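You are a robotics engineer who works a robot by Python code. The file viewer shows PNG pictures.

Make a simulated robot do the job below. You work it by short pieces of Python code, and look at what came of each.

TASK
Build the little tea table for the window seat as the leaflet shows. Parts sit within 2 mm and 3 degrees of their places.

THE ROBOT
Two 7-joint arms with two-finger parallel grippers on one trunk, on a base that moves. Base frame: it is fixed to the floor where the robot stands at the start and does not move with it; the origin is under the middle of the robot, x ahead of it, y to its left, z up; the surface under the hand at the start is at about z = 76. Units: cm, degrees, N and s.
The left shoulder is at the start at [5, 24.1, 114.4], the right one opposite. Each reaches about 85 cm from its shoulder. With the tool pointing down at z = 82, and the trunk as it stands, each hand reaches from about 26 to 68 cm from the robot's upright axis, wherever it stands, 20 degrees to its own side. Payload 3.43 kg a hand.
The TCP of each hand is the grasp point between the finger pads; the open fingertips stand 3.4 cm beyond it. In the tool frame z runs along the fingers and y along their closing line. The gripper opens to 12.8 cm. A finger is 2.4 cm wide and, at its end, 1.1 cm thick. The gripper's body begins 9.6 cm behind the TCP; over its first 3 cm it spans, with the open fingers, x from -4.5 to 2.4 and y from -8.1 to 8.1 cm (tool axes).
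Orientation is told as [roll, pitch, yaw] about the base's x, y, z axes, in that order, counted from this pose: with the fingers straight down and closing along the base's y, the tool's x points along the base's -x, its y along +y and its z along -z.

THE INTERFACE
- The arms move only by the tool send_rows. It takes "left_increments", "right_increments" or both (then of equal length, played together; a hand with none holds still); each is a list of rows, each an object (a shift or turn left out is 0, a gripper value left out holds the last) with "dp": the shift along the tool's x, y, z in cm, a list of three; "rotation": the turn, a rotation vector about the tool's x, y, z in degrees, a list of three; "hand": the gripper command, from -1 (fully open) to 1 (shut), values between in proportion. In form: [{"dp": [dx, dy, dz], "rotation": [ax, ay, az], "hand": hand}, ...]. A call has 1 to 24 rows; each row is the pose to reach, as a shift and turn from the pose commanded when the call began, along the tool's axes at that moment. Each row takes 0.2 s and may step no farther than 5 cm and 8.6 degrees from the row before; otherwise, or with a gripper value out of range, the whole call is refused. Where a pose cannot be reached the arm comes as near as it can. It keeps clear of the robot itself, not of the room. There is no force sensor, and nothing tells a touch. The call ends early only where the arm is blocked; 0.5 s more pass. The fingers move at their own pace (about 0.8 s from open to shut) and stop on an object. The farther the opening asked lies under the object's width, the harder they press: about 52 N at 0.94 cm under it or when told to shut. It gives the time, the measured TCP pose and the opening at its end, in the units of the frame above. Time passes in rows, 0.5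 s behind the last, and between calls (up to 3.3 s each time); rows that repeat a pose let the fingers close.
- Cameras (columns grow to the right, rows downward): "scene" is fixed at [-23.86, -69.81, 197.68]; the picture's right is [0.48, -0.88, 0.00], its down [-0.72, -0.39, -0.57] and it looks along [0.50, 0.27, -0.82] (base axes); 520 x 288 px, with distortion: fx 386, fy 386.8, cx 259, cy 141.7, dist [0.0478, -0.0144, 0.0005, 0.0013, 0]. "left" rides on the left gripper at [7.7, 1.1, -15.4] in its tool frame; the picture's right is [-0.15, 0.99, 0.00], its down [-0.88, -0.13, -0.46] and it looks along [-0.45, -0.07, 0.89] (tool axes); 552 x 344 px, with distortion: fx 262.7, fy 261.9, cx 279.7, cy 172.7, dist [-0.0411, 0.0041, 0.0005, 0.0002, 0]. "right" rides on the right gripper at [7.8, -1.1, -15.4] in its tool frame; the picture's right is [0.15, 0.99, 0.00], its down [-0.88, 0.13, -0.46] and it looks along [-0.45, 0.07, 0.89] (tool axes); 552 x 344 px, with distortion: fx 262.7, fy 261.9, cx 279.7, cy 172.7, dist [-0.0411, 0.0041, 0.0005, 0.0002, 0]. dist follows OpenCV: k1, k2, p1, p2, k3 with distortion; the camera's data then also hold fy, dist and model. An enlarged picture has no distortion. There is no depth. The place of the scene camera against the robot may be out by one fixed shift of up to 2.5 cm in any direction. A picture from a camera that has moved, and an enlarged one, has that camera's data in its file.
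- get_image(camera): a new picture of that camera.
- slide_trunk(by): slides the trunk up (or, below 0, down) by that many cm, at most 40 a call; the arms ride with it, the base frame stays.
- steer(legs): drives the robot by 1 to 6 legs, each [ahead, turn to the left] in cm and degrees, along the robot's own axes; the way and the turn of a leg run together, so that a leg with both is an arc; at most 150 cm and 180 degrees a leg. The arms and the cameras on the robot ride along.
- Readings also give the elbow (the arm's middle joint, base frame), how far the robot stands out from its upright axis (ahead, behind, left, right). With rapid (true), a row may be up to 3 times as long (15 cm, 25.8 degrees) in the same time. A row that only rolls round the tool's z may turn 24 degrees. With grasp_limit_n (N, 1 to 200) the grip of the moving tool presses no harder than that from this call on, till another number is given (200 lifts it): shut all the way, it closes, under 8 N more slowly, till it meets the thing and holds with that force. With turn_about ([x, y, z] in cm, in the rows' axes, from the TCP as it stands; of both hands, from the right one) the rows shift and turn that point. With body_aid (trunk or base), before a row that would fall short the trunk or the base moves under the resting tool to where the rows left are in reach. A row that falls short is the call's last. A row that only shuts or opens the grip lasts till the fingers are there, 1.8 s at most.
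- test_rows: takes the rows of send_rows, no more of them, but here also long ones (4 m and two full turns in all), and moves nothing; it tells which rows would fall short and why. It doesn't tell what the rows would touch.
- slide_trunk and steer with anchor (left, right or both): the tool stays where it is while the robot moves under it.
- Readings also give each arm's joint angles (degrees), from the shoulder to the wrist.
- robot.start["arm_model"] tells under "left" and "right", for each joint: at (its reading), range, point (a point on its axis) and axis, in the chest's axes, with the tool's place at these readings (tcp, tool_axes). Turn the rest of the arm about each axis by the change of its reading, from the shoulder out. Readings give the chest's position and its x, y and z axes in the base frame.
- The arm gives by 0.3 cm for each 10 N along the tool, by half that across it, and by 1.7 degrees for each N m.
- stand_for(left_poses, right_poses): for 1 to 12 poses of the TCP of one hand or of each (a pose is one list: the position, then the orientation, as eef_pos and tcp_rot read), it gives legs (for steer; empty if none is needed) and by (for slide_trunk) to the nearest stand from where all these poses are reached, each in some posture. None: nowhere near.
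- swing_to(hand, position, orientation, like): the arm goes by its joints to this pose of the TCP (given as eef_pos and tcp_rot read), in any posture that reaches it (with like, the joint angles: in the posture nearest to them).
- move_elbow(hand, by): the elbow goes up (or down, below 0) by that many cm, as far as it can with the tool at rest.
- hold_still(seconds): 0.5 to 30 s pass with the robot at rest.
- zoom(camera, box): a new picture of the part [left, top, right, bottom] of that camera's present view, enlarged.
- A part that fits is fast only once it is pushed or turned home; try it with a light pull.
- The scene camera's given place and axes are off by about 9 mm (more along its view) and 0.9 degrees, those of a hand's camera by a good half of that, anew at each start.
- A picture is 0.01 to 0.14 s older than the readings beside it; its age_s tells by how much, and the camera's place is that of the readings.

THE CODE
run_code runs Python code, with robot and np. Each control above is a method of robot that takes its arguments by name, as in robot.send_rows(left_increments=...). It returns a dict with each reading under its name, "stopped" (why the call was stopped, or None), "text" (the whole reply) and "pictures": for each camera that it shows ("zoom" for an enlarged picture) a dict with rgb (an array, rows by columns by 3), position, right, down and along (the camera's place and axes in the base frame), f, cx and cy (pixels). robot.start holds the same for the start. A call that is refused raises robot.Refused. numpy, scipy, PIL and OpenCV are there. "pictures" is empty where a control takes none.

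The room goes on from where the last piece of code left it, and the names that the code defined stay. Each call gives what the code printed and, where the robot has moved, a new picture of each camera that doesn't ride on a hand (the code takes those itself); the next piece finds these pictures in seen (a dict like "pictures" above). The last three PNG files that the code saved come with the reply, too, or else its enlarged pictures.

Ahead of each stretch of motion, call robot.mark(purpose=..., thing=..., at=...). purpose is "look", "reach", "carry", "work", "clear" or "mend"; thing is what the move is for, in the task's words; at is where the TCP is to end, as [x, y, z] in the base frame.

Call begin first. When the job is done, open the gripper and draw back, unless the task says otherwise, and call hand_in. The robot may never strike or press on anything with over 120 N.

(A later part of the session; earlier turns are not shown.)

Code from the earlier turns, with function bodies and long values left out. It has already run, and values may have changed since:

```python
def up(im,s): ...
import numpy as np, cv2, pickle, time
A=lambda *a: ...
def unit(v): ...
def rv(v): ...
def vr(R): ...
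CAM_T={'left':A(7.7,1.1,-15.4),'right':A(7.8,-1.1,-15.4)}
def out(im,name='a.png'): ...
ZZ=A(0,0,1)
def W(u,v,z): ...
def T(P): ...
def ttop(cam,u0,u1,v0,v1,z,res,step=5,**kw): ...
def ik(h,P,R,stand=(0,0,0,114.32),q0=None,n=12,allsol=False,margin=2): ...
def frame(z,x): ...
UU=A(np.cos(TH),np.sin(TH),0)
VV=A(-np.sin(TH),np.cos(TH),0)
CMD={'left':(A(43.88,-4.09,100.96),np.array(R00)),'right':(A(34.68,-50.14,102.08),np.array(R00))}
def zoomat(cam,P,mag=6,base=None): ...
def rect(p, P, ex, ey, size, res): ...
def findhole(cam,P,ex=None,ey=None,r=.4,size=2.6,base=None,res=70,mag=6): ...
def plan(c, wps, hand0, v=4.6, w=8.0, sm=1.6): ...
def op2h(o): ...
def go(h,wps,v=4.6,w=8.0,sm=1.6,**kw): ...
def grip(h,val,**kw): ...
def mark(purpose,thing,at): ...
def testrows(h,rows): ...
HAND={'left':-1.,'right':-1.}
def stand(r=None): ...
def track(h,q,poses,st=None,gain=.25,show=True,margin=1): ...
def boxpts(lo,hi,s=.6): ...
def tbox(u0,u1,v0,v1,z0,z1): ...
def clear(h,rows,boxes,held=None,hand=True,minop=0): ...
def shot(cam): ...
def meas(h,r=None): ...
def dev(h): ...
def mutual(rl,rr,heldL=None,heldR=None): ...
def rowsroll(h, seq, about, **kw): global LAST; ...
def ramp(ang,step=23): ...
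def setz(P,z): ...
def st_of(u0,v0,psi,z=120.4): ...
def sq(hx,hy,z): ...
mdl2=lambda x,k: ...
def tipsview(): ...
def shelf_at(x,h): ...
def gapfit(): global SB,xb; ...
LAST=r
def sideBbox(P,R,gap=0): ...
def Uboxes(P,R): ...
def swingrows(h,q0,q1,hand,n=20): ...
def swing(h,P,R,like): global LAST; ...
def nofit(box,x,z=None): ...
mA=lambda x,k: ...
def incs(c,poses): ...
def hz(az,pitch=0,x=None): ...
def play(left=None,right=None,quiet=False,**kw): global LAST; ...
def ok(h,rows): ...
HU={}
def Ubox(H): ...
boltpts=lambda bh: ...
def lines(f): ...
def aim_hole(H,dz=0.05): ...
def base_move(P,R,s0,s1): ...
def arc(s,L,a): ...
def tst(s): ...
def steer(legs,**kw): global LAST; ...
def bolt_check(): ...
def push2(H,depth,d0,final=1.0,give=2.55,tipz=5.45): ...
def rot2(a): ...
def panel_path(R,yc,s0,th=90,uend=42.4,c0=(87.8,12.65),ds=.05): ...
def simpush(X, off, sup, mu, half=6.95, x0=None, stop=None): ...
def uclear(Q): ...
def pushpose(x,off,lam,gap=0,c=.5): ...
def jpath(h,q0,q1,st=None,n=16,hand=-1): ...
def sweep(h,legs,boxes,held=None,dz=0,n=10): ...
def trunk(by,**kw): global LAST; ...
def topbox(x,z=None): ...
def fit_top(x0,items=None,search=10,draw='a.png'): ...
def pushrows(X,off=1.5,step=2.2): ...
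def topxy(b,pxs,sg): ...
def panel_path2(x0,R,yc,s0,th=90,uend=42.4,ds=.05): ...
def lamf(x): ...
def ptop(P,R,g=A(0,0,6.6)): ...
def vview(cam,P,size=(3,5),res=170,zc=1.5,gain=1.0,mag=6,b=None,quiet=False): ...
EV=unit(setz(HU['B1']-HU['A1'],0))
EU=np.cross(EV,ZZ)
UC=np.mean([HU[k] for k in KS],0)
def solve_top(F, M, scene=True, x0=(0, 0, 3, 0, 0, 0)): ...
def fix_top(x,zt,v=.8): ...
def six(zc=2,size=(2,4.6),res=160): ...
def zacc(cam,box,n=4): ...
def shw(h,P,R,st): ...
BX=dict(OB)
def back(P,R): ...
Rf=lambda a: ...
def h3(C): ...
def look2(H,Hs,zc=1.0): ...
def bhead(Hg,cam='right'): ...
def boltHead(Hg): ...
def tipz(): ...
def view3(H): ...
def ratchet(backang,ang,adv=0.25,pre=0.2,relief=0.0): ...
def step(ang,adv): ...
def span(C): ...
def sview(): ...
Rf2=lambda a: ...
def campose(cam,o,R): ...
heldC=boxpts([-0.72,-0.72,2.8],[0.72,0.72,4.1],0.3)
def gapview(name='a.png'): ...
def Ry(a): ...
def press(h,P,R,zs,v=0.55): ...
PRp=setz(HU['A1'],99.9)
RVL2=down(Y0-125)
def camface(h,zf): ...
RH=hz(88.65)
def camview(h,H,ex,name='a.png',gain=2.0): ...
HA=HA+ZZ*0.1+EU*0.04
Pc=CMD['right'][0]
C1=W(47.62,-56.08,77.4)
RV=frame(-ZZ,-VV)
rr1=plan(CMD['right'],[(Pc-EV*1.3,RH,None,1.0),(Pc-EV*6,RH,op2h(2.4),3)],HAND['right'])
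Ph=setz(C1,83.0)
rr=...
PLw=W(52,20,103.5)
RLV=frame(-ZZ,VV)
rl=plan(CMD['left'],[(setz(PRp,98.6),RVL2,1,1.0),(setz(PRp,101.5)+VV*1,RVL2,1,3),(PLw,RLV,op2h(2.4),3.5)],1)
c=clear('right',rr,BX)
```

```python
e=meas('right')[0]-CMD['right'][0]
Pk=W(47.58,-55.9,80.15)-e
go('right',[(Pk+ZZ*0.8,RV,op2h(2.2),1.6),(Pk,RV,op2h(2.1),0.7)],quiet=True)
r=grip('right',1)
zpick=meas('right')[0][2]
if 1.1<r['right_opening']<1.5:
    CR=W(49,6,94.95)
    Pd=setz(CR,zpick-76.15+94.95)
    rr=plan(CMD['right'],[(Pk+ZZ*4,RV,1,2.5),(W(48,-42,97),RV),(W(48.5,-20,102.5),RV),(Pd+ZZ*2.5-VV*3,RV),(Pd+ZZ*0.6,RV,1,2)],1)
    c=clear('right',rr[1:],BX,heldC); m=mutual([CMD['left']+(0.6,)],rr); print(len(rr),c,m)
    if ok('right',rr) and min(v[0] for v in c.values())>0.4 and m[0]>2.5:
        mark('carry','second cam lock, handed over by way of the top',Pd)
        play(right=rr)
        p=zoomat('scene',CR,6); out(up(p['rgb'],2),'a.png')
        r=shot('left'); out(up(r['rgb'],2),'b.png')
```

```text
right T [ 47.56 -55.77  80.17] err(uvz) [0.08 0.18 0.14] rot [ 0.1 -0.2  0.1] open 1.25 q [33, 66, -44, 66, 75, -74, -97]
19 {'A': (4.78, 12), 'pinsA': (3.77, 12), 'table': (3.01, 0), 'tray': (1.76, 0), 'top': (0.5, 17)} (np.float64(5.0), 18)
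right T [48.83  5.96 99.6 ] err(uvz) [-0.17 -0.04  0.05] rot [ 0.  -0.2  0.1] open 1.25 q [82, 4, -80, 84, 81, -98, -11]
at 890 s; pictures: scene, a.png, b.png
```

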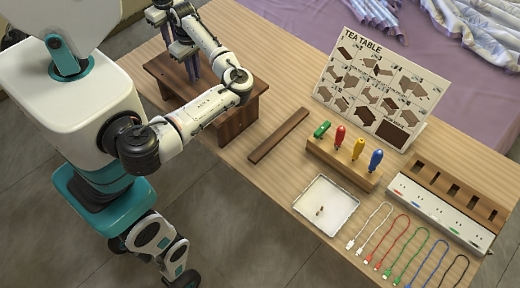

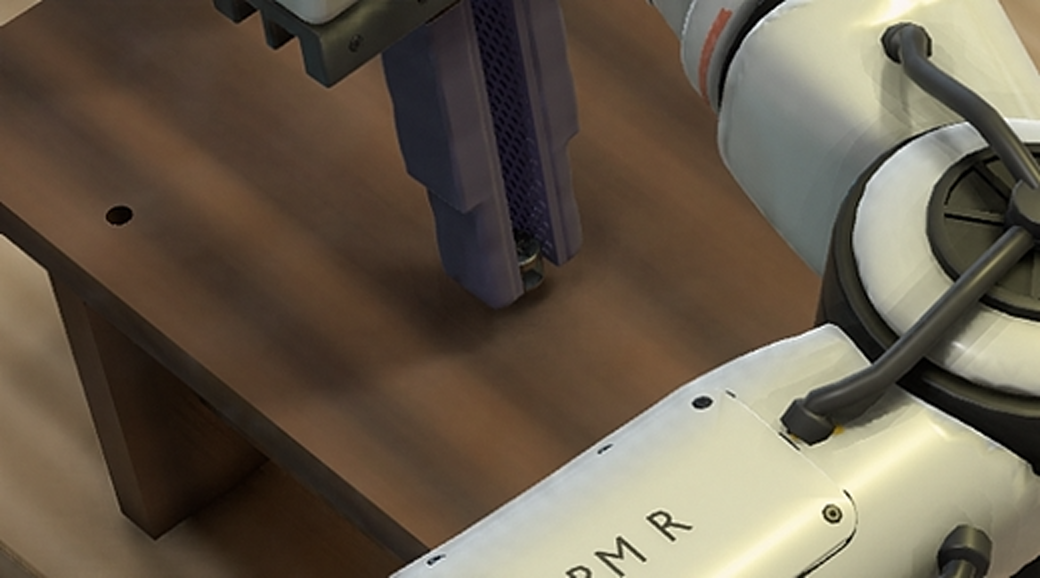

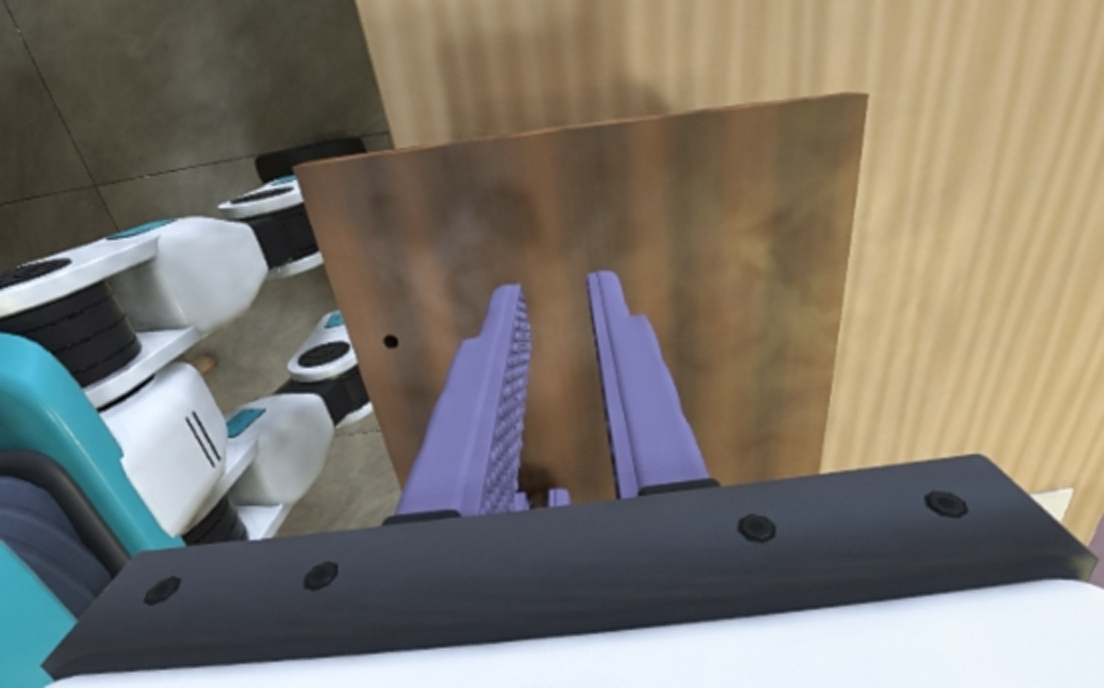

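```python
Pc=CMD['right'][0]
go('right',[(Pc-ZZ*0.72,RV,1,0.4)])
grip('right',op2h(2.4))
st=stand()
CHB=HU['B1']+EV*0.9-ZZ*2.43
RHL=hz(-91.35)
for L_,dz in [(10.5,0),(10.5,-10),(12,-6),(12,-12)]:
    s=arc(st,L_,0); s=(s[0],s[1],s[2],s[3]+dz); print('---',tst(s),s[3])
    q=ik('left',setz(CR,99),RLV,s,q0=LAST['left_joint angles'])
    if q is None: print('none'); continue
    res=track('left',q,[(W(52,28,102),hz(-91,70)),(W(53,32,95),hz(-91,30)),(CHB+EV*7,RHL),(CHB+EV*3.4,RHL),(CHB+EV*13,RHL)],s)
```

```text
right T [48.86  6.03 99.03] err(uvz) [-0.14  0.03  0.2 ] rot [ 0.1 -0.2  0.1] open 1.25 q [82, 4, -81, 84, 81, -97, -11]
right T [48.85  6.03 99.02] err(uvz) [-0.15  0.03  0.19] rot [ 0.1 -0.2  0.1] open 2.42 q [82, 4, -81, 84, 81, -97, -11]
--- [15.9  1.2  0. ] 123.23
[ 52  28 102] [ 138   72 -142  122  -66   66  126] elb [13 53  7] 
[53 32 95] [ 100   79 -132   92  -20   66   64] elb [12 54  0] 
[54 30 91] [  63   59 -120   61   14   92   37] elb [20 50 -9] 
[54 27 91] [  62   60 -117   68   12   85   37] elb [20 50 -9] 
[54 36 91] [  56   57 -113   44   12  106   40] elb [ 20  49 -11] 
--- [15.9  1.2  0. ] 113.23
[ 52  28 102] [ 145   71 -132  118  -55   81  129] elb [12 53  9] 
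[53 32 95] [ 117   87 -130   99  -28   75   84] elb [ 8 55  0] 
[54 30 91] [  84   72 -127   80   10   86   47] elb [16 53 -2] 
[54 27 91] [  82   72 -124   86    9   80   48] elb [16 53 -3] 
[54 36 91] [  77   72 -119   67    8   98   49] elb [16 53 -4] 
--- [17.4  1.2  0. ] 117.23
[ 52  28 102] [ 146   75 -138  123  -60   76  130] elb [11 54  7] 
[53 32 95] [ 117   88 -137   99  -28   71   77] elb [ 8 55  0] 
[54 30 91] [  78   69 -130   77   12   88   40] elb [17 52 -4] 
[54 27 91] [  77   69 -126   83   11   81   41] elb [17 52 -4] 
[54 36 91] [  71   69 -121   63   10   99   43] elb [17 52 -5] 
--- [17.4  1.2  0. ] 111.23
[ 52  28 102] [ 148   73 -129  119  -54   85  132] elb [12 53  8] 
[53 32 95] [ 122   91 -130  102  -31   77   89] elb [ 6 55 -1] 
[54 30 91] [  91   76 -132   86    8   85   49] elb [14 54 -1] 
[54 27 91] [  88   76 -127   92    8   78   50] elb [14 54 -2] 
[54 36 91] [  83   76 -123   73    6   96   51] elb [14 54 -2]
at 892 s; pictures: scene
```

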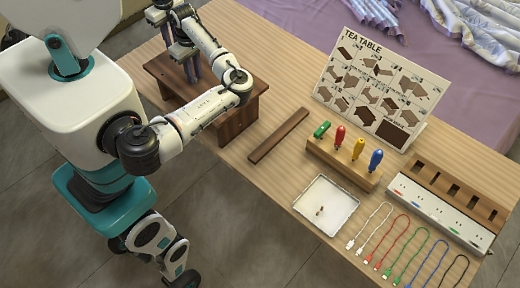

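```python
Pc=CMD['right'][0]
Pyh=W(66.6-10.5,-51.0,103.0)
rr=plan(CMD['right'],[(Pc+ZZ*2.5,RV,None,2),(W(50,-8,104),RV,op2h(3.5)),(Pyh,RV,op2h(4.6))],HAND['right'])
C2=W(48.85,5.95,96.2)
Plh=setz(C2,102.0)
rl=[CMD['left']+(HAND['left'],)]*4+plan(CMD['left'],[(Plh+ZZ*0.8+VV*2,RLV,op2h(2.4),3.2),(Plh,RLV,op2h(2.4),1.5)],HAND['left'])
c=clear('right',rr[1:],BX); m=mutual(rl,rr); print(len(rr),len(rl),c,m)
if ok('right',rr) and ok('left',rl) and min(v[0] for v in c.values())>0.9 and m[0]>3:
    mark('reach','second cam lock, on the top',Plh)
    play(left=rl,right=rr)
    out(ttop('left',46,52,3,9,96.2,130,step=1),'b.png')
    out(ttop('scene',46,52,3,9,96.2,130,step=1),'a.png')
```

```text
16 11 {'A': (7.22, 4), 'pinsA': (6.17, 4), 'drivers': (6.13, 14), 'top': (2.54, 0)} (np.float64(5.0), 0)
left left hand would fall short: row 8, 9, 10, 11 (row 8: the arm would meet the other arm; short by 3.3 cm and 0.0 degrees; the last pose is in reach with the trunk moved by -30.0 cm; with body_aid the robot looks for a place from which the rows are in reach)
at 892 s; pictures: scene
```

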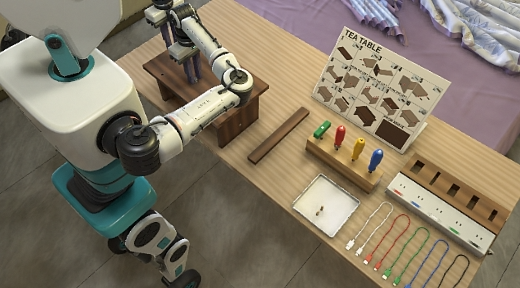

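```python
def ok2(rl,rr):
    n=max(len(rl),len(rr)); rl=rl+[rl[-1]]*(n-len(rl)); rr=rr+[rr[-1]]*(n-len(rr))
    idx=sorted(set(np.round(np.linspace(0,n-1,min(n,24))).astype(int)))
    t=robot.test_rows(left_increments=incs(CMD['left'],[rl[i][:2] for i in idx]),right_increments=incs(CMD['right'],[rr[i][:2] for i in idx]))['text']
    if not t.startswith('every row'): print(t)
    return t.startswith('every row')
if ok2(rl,rr):
    mark('reach','second cam lock, on the top',Plh)
    play(left=rl,right=rr)
    out(ttop('left',46,52,3,9,96.2,130,step=1),'b.png')
    out(ttop('scene',46,52,3,9,96.2,130,step=1),'a.png')
```

```text
left T [ 48.94   5.89 102.34] err(uvz) [ 0.09 -0.06  0.34] rot [-0.1  0.1  0.2] open 2.4 q [111, 18, -110, 97, -71, 75, 163]
right T [ 55.81 -51.01 103.32] err(uvz) [-0.29 -0.01  0.32] rot [-0.1 -0.2 -0. ] open 4.53 q [86, 63, -76, 65, 84, -99, -89]
at 896 s; pictures: scene, b.png, a.png
```

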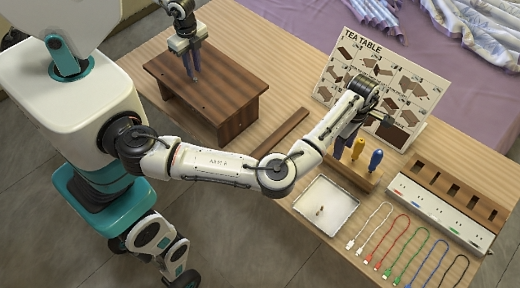

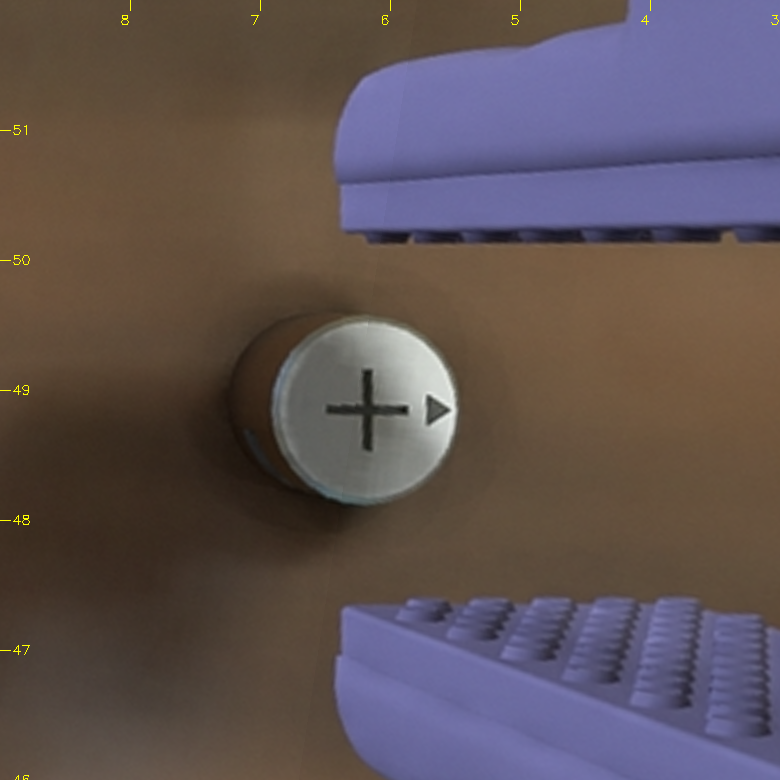

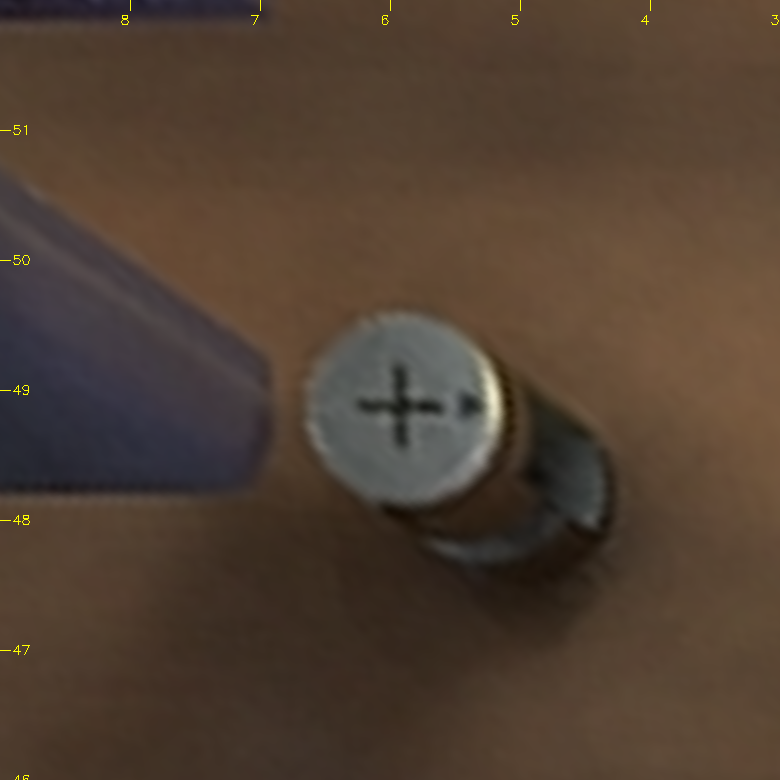

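```python
e=meas('left')[0]-CMD['left'][0]
Pk=W(48.86,6.12,99.0)-e
mark('reach','second cam lock, on the top',Pk)
go('left',[(Pk+ZZ*0.8,RLV,op2h(2.2),1.6),(Pk,RLV,op2h(2.1),0.7)])
r=grip('left',1)
Plw=W(53.5-10.5,33,98.5); RLw=hz(-91,50)
rl=plan(CMD['left'],[(Pk+ZZ*3,RLV,1,2.2),(W(46,22,103),hz(-91,80)),(Plw,RLw)],1)
c=clear('left',rl[1:],BX,heldC); print(len(rl),c)
res=track('left',LAST['left_joint angles'],[r_[:2] for r_ in rl[3::4]]+[rl[-1][:2]],stand())
if 1.1<r['left_opening']<1.5 and ok('left',rl) and min(v[0] for v in c.values())>0.9:
    mark('carry','second cam lock, into the left side',Plw+UU*10.5)
    play(left=rl)
    print(sweep('left',[[10.5,0]],BX,heldC),sweep('right',[[10.5,0]],BX))
```

```text
left T [48.92  5.92 98.93] err(uvz) [ 0.15 -0.15  0.2 ] rot [-0.1  0.1  0.2] open 2.14 q [108, 18, -113, 98, -75, 71, 164]
left T [48.92  5.92 98.93] err(uvz) [ 0.15 -0.15  0.2 ] rot [-0.1 -0.   0.2] open 1.23 q [108, 18, -113, 98, -75, 71, 164]
10 {'B': (4.46, 5), 'pinsB': (3.75, 5), 'top': (1.79, 6)}
[ 47  15 102] [ 112   39 -112  110  -74   72  156] elb [29 42  9] 
[ 44  29 100] [ 103   79 -110  112  -63   68  114] elb [13 54  1] 
[43 33 98] [  97   85 -110  104  -52   69   96] elb [10 55  0] 
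left T [42.83 32.88 98.52] err(uvz) [-0.17 -0.12  0.02] rot [ 0.3 -0.2  0.4] open 1.23 q [101, 85, -114, 105, -52, 68, 97]
{'B': (6.86, 0), 'pinsB': (7.06, 3), 'top': (3.86, 0)} {'drivers': (3.47, 8)}
at 901 s; pictures: scene
```

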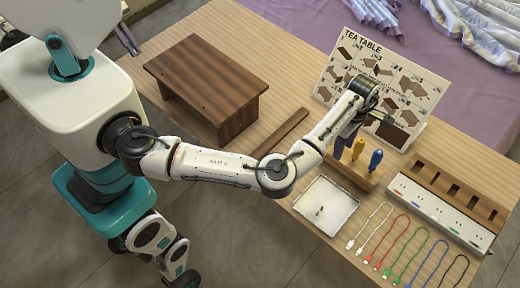

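```python
RHs=[]
ims=[]
for sv in (-11,11):
    hs=[findhole('scene',setz(UC-EU*10.4+EV*sv,94.95),r=.4) for k in range(3)]
    RHs.append(np.mean([h['P'] for h in hs],0)); ims.append(hs[0]['im']); print(np.round(T(RHs[-1]),2),hs[0]['r'])
print(np.linalg.norm(RHs[1]-RHs[0]))
mark('reach','cross-head screwdriver',W(66.3,-51,103.3))
steer([[10.5,0]])
a=ttop('right',62,71,-57,-47,95.0,80,step=1); out(a,'a.png')
r=shot('left'); out(up(r['rgb'],2),'b.png')
```

```text
[42.38 -4.92 94.95] 0.39209046750031745
[43.02 17.07 94.95] 0.3932846000761392
21.99140261347099
stopped None stand [16.   1.4 -0. ] 123.1 L [53.5 32.9 98.5] R [ 66.5 -51.  103.3]
at 902 s; pictures: scene, a.png, b.png
```

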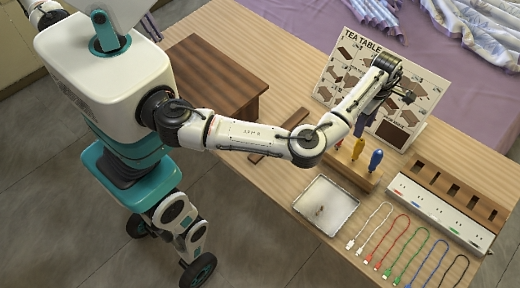

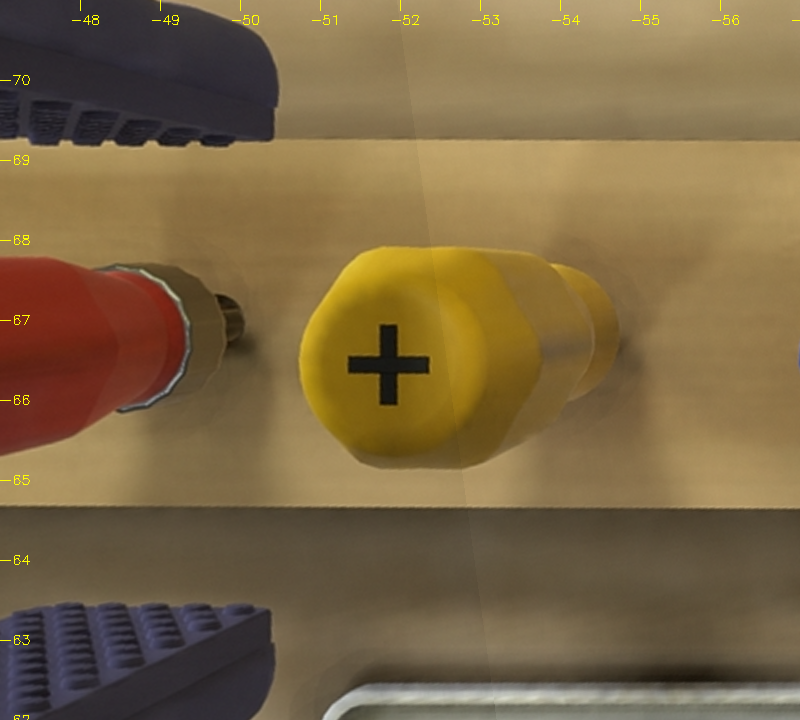

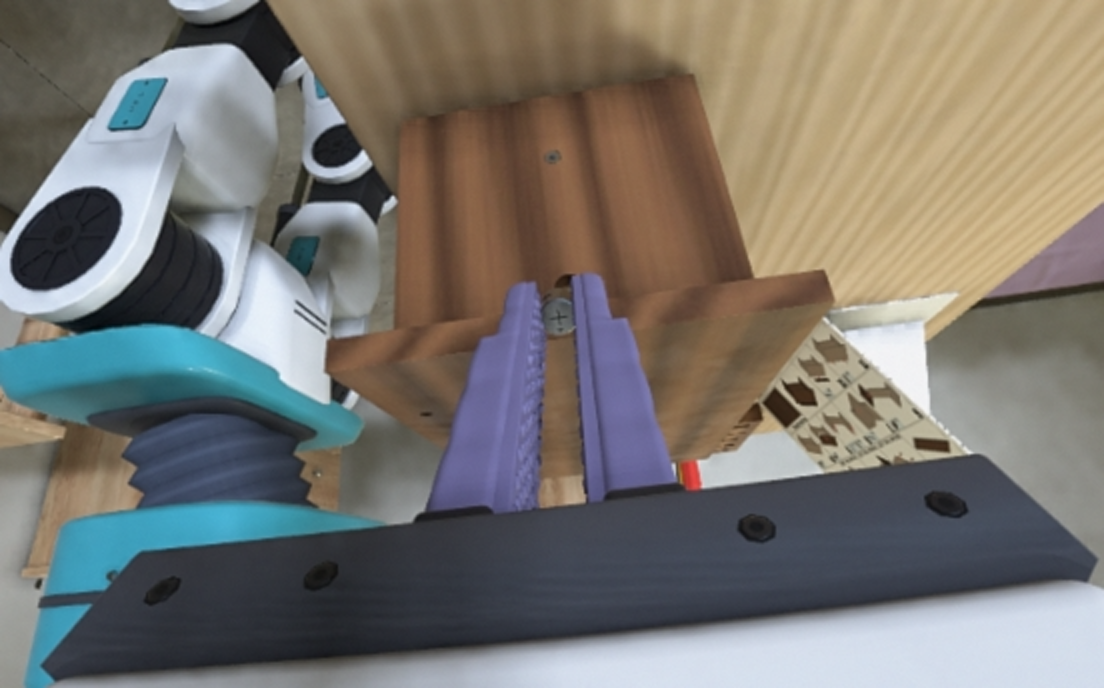

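```python
RVm=RV
Pgy=W(66.52,-51.87,89.65)
rr=plan(CMD['right'],[(setz(Pgy,99.3),RV,op2h(4.4),3.0),(setz(Pgy,93),RV,op2h(4.4),3.0),(Pgy,RV,op2h(4.2),2)],HAND['right'])
Ppl=CHB+EV*(4.1+4.5)
rl=plan(CMD['left'],[(Ppl+EV*2+ZZ*2,hz(-91.35,12)),(Ppl,RHL,1,2)],1)
c=clear('left',rl,BX,heldC); print(len(rl),len(rr),c)
if ok2(rl,rr) and min(v[0] for v in c.values())>0.9:
    mark('reach','cross-head screwdriver',Pgy)
    play(left=rl,right=rr)
    r=shot('right'); out(up(r['rgb'],2),'b.png')
    Pm,Rm=camview('left',CHB,-EU)
    im,f,_,_=camface('left',2.8); out(np.clip(im*1.5,0,255).astype(np.uint8),'c.png')
```

```text
8 7 {'B': (4.47, 7), 'pinsB': (5.06, 7), 'table': (4.54, 7), 'top': (2.58, 7)}
left T [53.73 31.79 90.95] err(uvz) [-0.02 -0.04  0.23] rot [ 0.2 -0.1 -0.1] open 1.23 q [60, 60, -115, 59, 11, 95, 39]
right T [ 66.42 -52.04  89.93] err(uvz) [-0.1  -0.17  0.28] rot [-0.1 -0.   0.1] open 4.22 q [70, 61, -76, 59, 84, -82, -92]
target in tool [0.14 0.09 8.5 ]
at 905 s; pictures: scene, b.png, a.png, c.png
```

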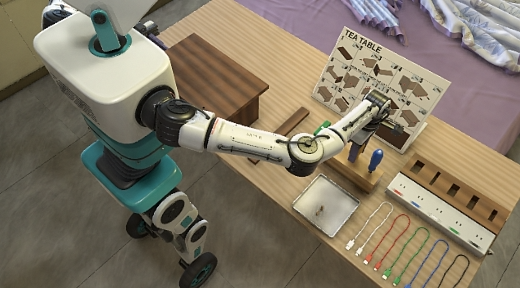

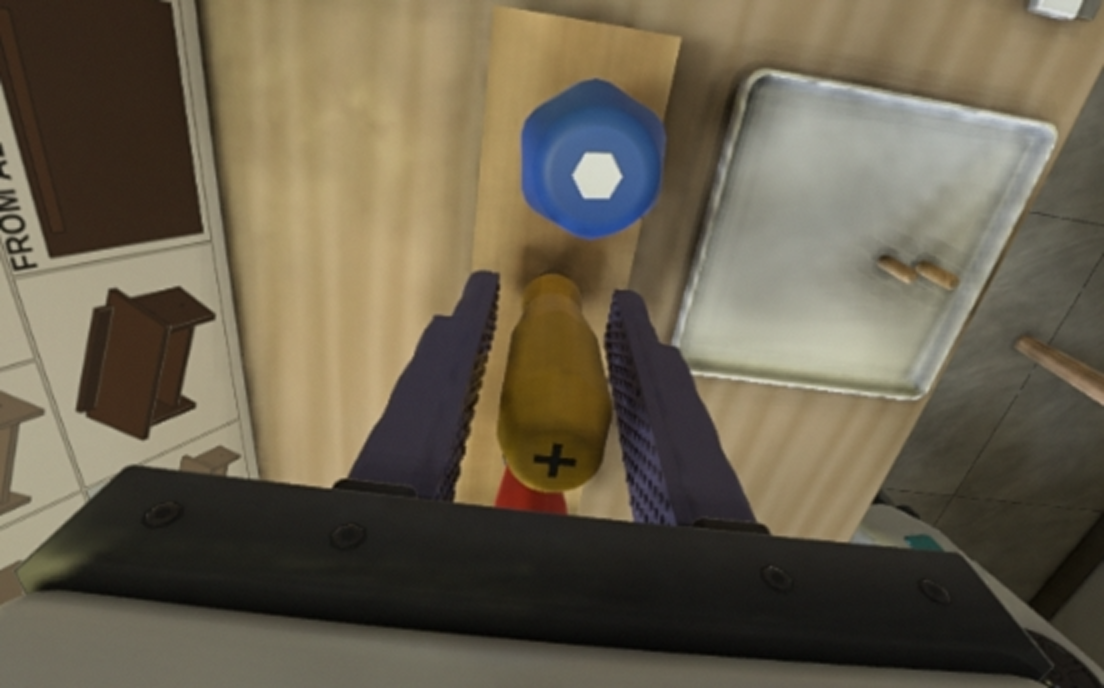

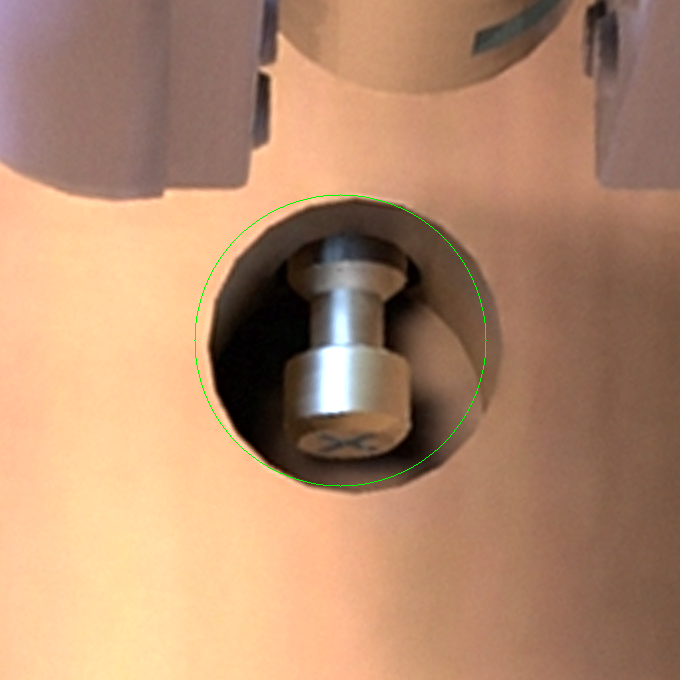

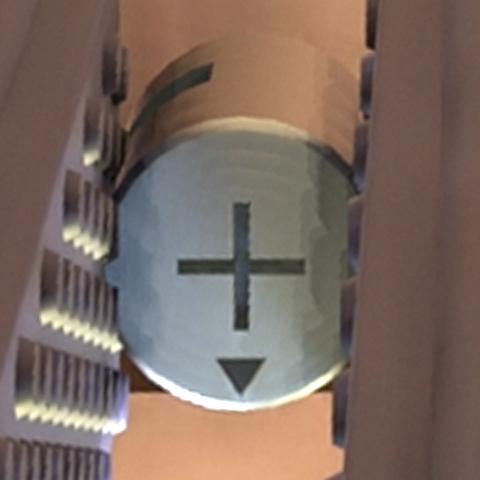

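```python
r=grip('right',1)
zg=meas('right')[0][2]; PRKy=meas('right')
TIP=A([-0.1,0.0,zg-76.55]); print(TIP)
HBc=CHB-EU*0.08-ZZ*0.025
CTL=A([-0.11,0.0,4.0])
mvl=HBc+EV*0.45-(Pm+Rm@CTL)
Plc=CMD['left'][0]+mvl
rl=[CMD['left']+(1,)]*8+plan(CMD['left'],[(Plc+EV*0.8,RHL,1,1.3),(Plc,RHL,1,0.5)],1)
Pd=HA-EV*2.0-RH@TIP
rr=plan(CMD['right'],[(setz(Pgy,98),RV,1,2.8),(W(62,-51.5,102.5),hz(89,85)),(W(54,-45,100),hz(89,60)),(W(52,-35,94),hz(88.65,22)),(Pd-EV*1.5,RH,1,3.5),(Pd,RH,1,1.5)],1)
heldD=np.vstack([boxpts([-0.4,-0.4,3],[0.4,0.4,13.4],0.4),boxpts([-1.5,-1.4,-5],[1.5,1.4,5.5],0.6)])
B3={k:v for k,v in BX.items() if k!='drivers'}; B3['red']=tbox(65,68.2,-46.8,-43.6,82,95.3); B3['blue']=tbox(65,68.2,-60.2,-57.1,82,95.7)
c=clear('right',rr[3:],B3,heldD); print(len(rr),len(rl),c)
res=track('right',LAST['right_joint angles'],[r_[:2] for r_ in rr[3::4]]+[rr[-1][:2]],stand())
if 2.4<r['right_opening']<3 and ok2(rl,rr) and min(v[0] for v in c.values())>0.9:
    mark('carry','cross-head screwdriver, to the right cam lock',Pd)
    play(left=rl,right=rr)
    Pm,Rm=camview('left',HBc,-EU,'b.png',gain=1.5)
    Pr_,Rr_=camview('right',HA,EU,'a.png',gain=1.2)
    p=zoomat('scene',HA-EV*4,6); out(up(p['rgb'],2),'c.png')
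```

```text
right T [ 66.56 -52.04  89.94] err(uvz) [ 0.04 -0.17  0.29] rot [-0.1 -0.2 -0. ] open 2.64 q [70, 61, -76, 60, 84, -82, -92]
[-0.1    0.    13.378]
18 14 {'A': (1.94, 14), 'pinsA': (2.99, 14), 'table': (4.47, 13), 'rack': (2.25, 0), 'Tkey': (1.89, 14), 'tray': (3.22, 13), 'top': (1.99, 13), 'red': (2.78, 2), 'blue': (3.86, 0)}
[ 66 -52  98] [ 79  65 -74  66  85 -93 -90] elb [ 20 -51  -2] 
[ 55 -46 100] [ 70  86 -71  84 115 -89 -91] elb [  9 -55  -1] 
[ 53 -38  96] [  55   85  -79   81  150  -80 -113] elb [  9 -55  -2] 
[ 52 -29  91] [  22   65  -54   68  163  -88 -125] elb [ 12 -52 -13] ERR 1.0
[ 52 -27  91] [  18   62  -48   69  162  -88 -124] elb [ 11 -51 -15] 
left T [53.53 27.88 90.74] err(uvz) [-0.12  0.1   0.31] rot [ 0.1 -0.1 -0.2] open 1.23 q [62, 60, -117, 66, 12, 87, 37]
right T [ 52.13 -27.04  90.95] err(uvz) [-0.12 -0.05  0.2 ] rot [-0.  -0.  -0.3] open 2.64 q [16, 61, -46, 70, 162, -88, -124]
target in tool [-0.05 -0.19  4.45]
target in tool [ 0.03 -0.09 15.34]
at 910 s; pictures: scene, b.png, a.png, c.png
```

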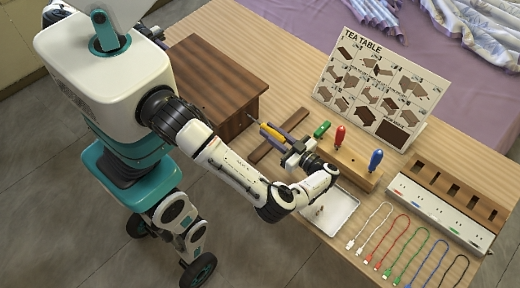

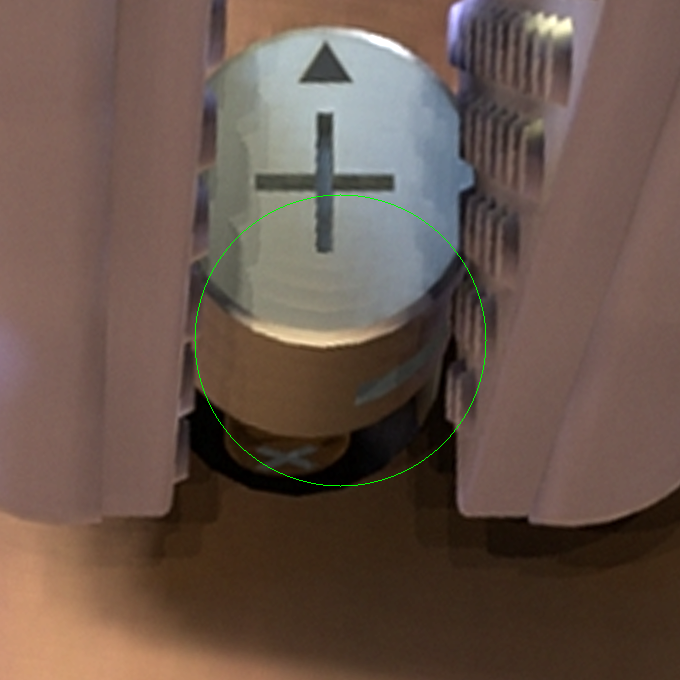

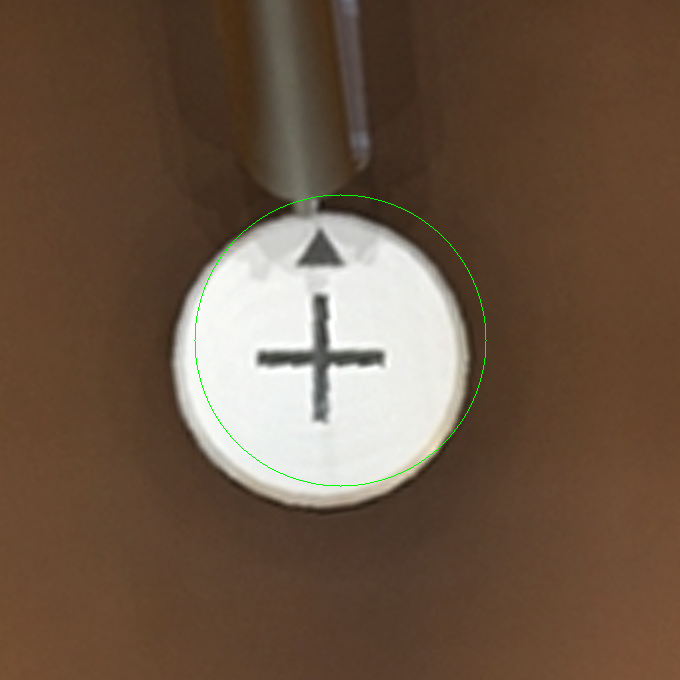

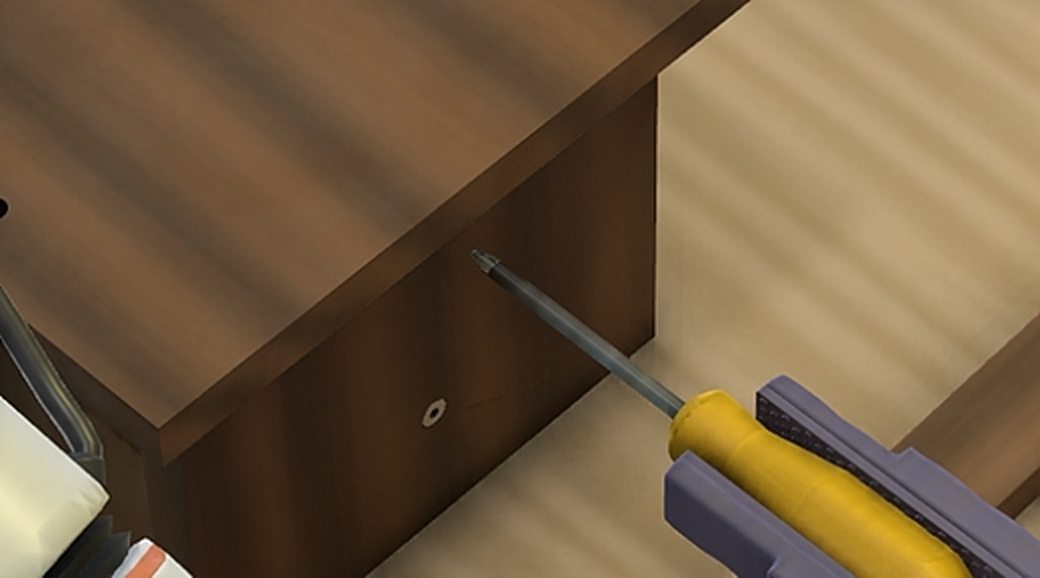

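```python
HA2=HA-EU*0.095-ZZ*0.09
o1=A(p['position']); d1=unit(A(p['along'])+A(p['right'])*(473/2-p['cx'])/p['f']+A(p['down'])*(252/2-p['cy'])/p['f'])
o2=Pr_+Rr_@CAM_T['right']; o2=A(shot('right')['position'])
Q2=HA+EU*(306-340)/200+ZZ*(340-207)/200; d2=unit(Q2-o2)
M=np.stack([d1,-d2],1); t=np.linalg.lstsq(M,o2-o1,rcond=None)[0]; X1=o1+d1*t[0]; X2=o2+d2*t[1]
print(T(X1),T(X2),'tip in tool',np.round(Rr_.T@(X2-Pr_),2),'cam in tool',np.round(Rr_.T@(HA2-Pr_),2))
```

```text
[ 52.538 -13.745  90.969] [ 52.451 -13.734  90.926] tip in tool [-0.04  0.01 13.22] cam in tool [ 0.12  0.   15.34]
at 910 s; pictures: none, as the robot has not moved
```

```python
TIP=A([-0.04,0.01,13.22])
Pc=CMD['right'][0]
mark('work','right cam lock',Pc+EV*1.7)
go('right',[(Pc-ZZ*0.16+EV*1.7,RH,1,0.8)])
Pr_,Rr_=camview('right',HA2,EU,'a.png',gain=1.1)
```

```text
right T [ 52.3  -25.48  91.07] err(uvz) [ 0.02 -0.19  0.47] rot [-0.1 -0.1 -0.3] open 2.64 q [11, 59, -38, 73, 156, -86, -120]
target in tool [ 0.36  0.13 13.65]
at 911 s; pictures: scene, a.png
```

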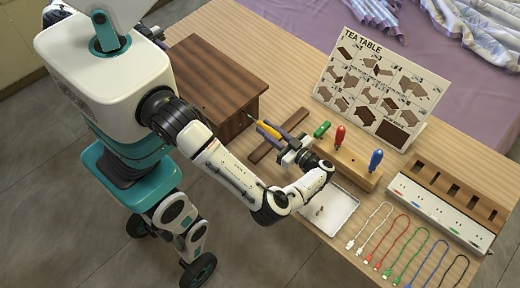

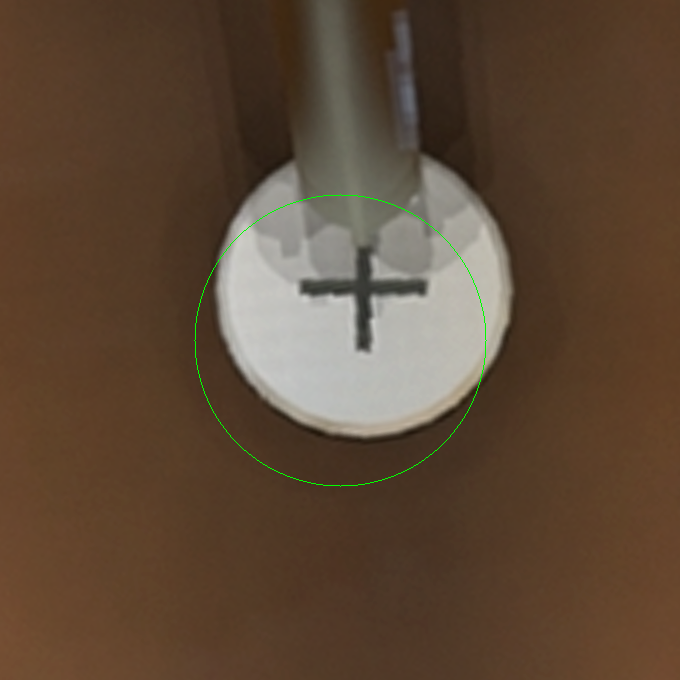

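```python
Pc=CMD['right'][0]
go('right',[(Pc-ZZ*0.17+EV*0.15,RH,1,0.3),(Pc-ZZ*0.17+EV*0.95,RH,1,0.35)])
HA2=HA2+EU*0.06+ZZ*0.13
Pr_,Rr_=camview('right',HA2,EU,'a.png',gain=1.1)
Pc=CMD['left'][0]; lat=EU*0.05-ZZ*0.11
mark('work','second cam lock, into the left side',Pc-EV*1.1)
go('left',[(Pc+lat-EV*0.2,RHL,1,0.3),(Pc+lat-EV*1.25,RHL,1,0.35)])
HBc=HBc+EU*0.12
Pm,Rm=camview('left',HBc,-EU,'b.png',gain=1.5)
```

```text
right T [ 52.06 -24.85  90.66] err(uvz) [-0.25 -0.51  0.23] rot [-0.4 -0.1 -0.1] open 2.64 q [7, 55, -29, 73, 150, -87, -116]
target in tool [-0.21  0.13 13.16]
left T [53.57 26.62 90.69] err(uvz) [-0.11  0.09  0.37] rot [-0.1 -0.  -0.2] open 1.23 q [62, 60, -116, 68, 12, 86, 37]
target in tool [-0.14  0.    3.51]
at 914 s; pictures: scene, a.png, b.png
```

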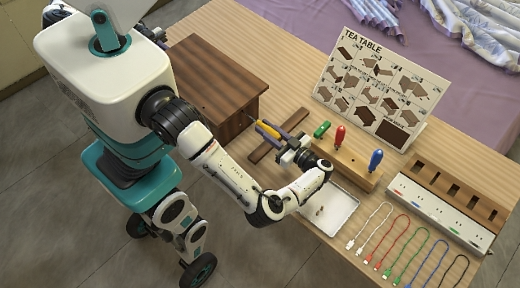

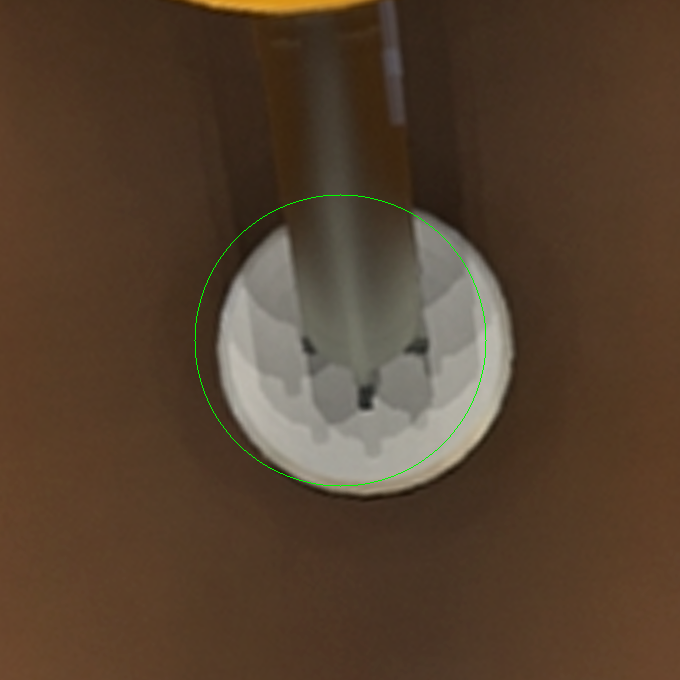

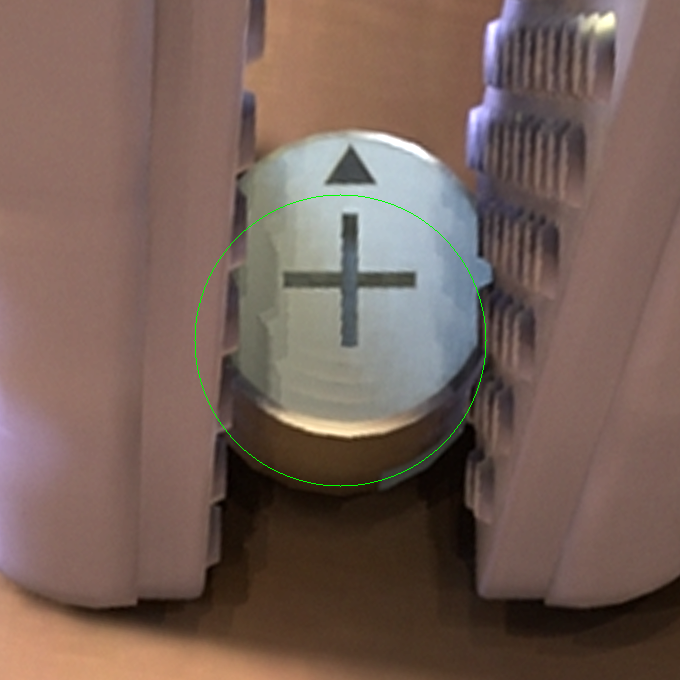

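```python
grip('left',op2h(2.1),quiet=True)
Pc=CMD['left'][0]
go('left',[(Pc+EV*1.15,RHL,None,1.0)])
Pm,Rm=camview('left',HBc,-EU,'a.png',gain=1.3)
grip('left',op2h(0.5),quiet=True)
Pc=CMD['left'][0]
go('left',[(Pc-EV*0.5,RHL,None,0.5),(Pc-EV*1.85,RHL,None,0.35)])
Pm,Rm=camview('left',HBc,-EU,'b.png',gain=1.5)
dev('right')
```

```text
left T [53.68 27.54 90.57] err(uvz) [-0.03 -0.13  0.25] rot [-0.1 -0.1 -0.2] open 2.12 q [61, 60, -116, 66, 12, 87, 38]
target in tool [-0.16 -0.11  4.31]
left T [53.73 26.7  90.75] err(uvz) [0.07 0.87 0.43] rot [ 0.  -0.1 -0.1] open 0.5 q [61, 60, -116, 68, 12, 85, 38]
target in tool [-0.2   0.08  3.66]
right dev [-0.16 -0.47  0.37] [-0.42 -0.08 -0.27]
at 918 s; pictures: scene, a.png, b.png
```

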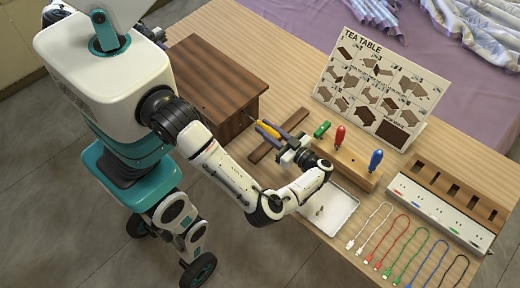

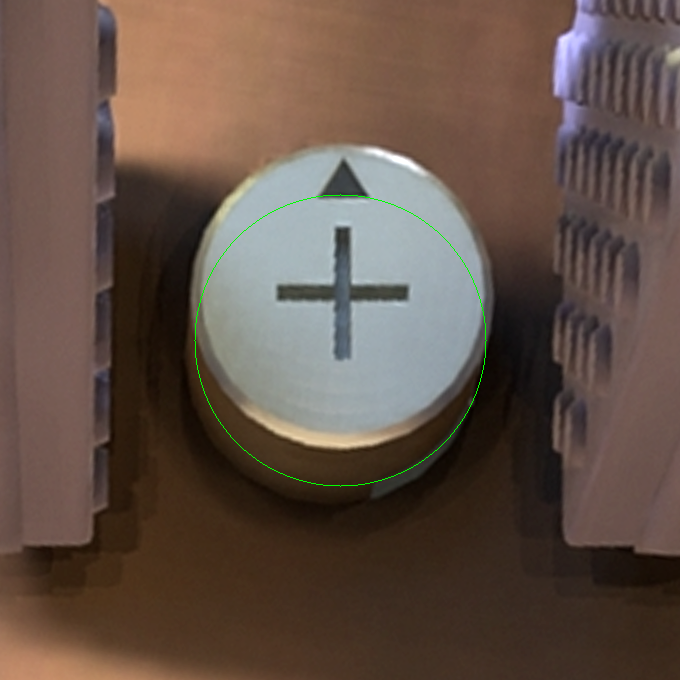

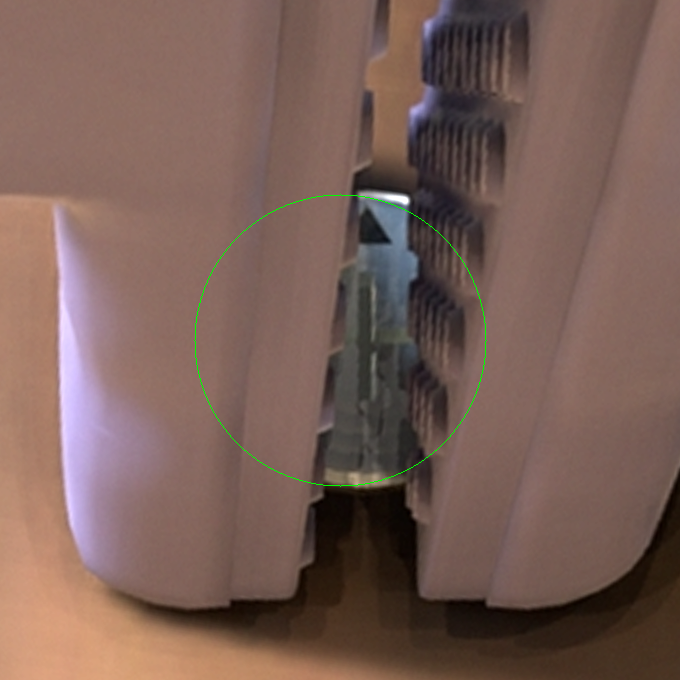

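```python
def camstate(h,H,ex):
    p=zoomat(h,H); im,f=rect(p,H,ex,-ZZ,2.6,160); im=np.clip(im*1.2,0,255).astype(np.uint8)
    Pm,Rm=meas(h); d=CMD[h][1].T@(Pm-CMD[h][0]); tw=vr(CMD[h][1].T@Rm)
    print(h,'give',round(-d[2],2),'tip v',np.round(T(Pm+Rm@TIP),2),'twist',np.round(tw,2),'q',np.round(LAST[h+'_joint angles']),'open',LAST[h+'_opening']); return im,tw[2]
Pc,Rc=CMD['right']
rows=[(Pc,Rc@rv([0,0,a]),1) for a in range(10,211,10)]
print(clear('right',[(p+EV*0.1,R,op2h(2.7)) for p,R,_ in rows],B3),testrows('right',rows))
mark('work','right cam lock, turned',Pc)
ims=[camstate('right',HA2,EU)[0]]
r=rowsroll('right',[(EV*0.3,0),(EV*0.55,0)]+[(EV*0.55,60*k) for k in ramp(60,15)],TIP)
ims.append(camstate('right',HA2,EU)[0]); out(np.hstack(ims),'a.png')
```

```text
{'table': (3.43, 1), 'rack': (3.48, 6), 'Tkey': (0.77, 3), 'tray': (2.57, 1), 'top': (6.65, 13), 'red': (4.52, 2), 'blue': (7.94, 13)} every row is in reach
right give 0.47 tip v [ 52.51 -11.59  90.74] twist [ 0.27  0.41 -0.09] q [   7.   55.  -29.   73.  150.  -87. -116.] open 2.64
right give 1.09 tip v [ 52.5  -11.66  90.73] twist [ 0.1  -0.09  0.15] q [  5.  52. -23.  73. 146. -89. -53.] open 2.64
at 920 s; pictures: scene, a.png
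```

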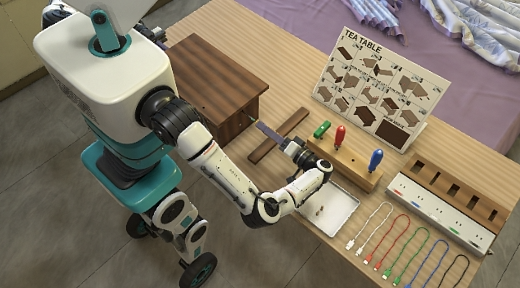

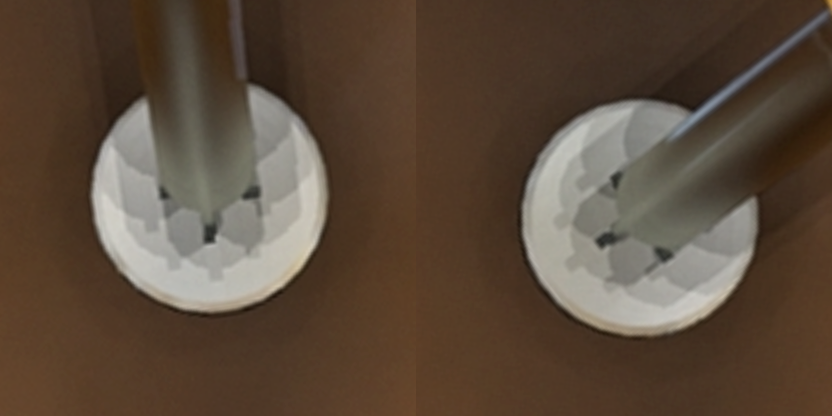

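```python
ims=[]; tot=60
for a_ in (55,25,20,15):
    r=rowsroll('right',[(ZZ*0,a_*k) for k in ramp(a_,15)],TIP); tot+=a_; print(tot,end=' ')
    im,tw=camstate('right',HA2,EU); ims.append(im)
    if tw<-1.1: break
out(np.hstack(ims),'a.png')
```

```text
115 right give 1.09 tip v [ 52.43 -11.66  90.88] twist [-0.01  0.52  0.07] q [  6.  52. -23.  72. 146. -90.   2.] open 2.64
140 right give 0.99 tip v [ 52.5  -11.56  90.89] twist [-0.25  0.15 -0.1 ] q [  5.  52. -24.  73. 147. -89.  26.] open 2.64
160 right give 1.01 tip v [ 52.57 -11.59  90.88] twist [-0.23  0.68 -0.09] q [  6.  52. -24.  72. 147. -89.  46.] open 2.64
175 right give 1.04 tip v [ 52.53 -11.61  90.91] twist [ 0.02  0.3  -1.27] q [  6.  52. -23.  73. 146. -89.  60.] open 2.64
at 924 s; pictures: scene, a.png
```

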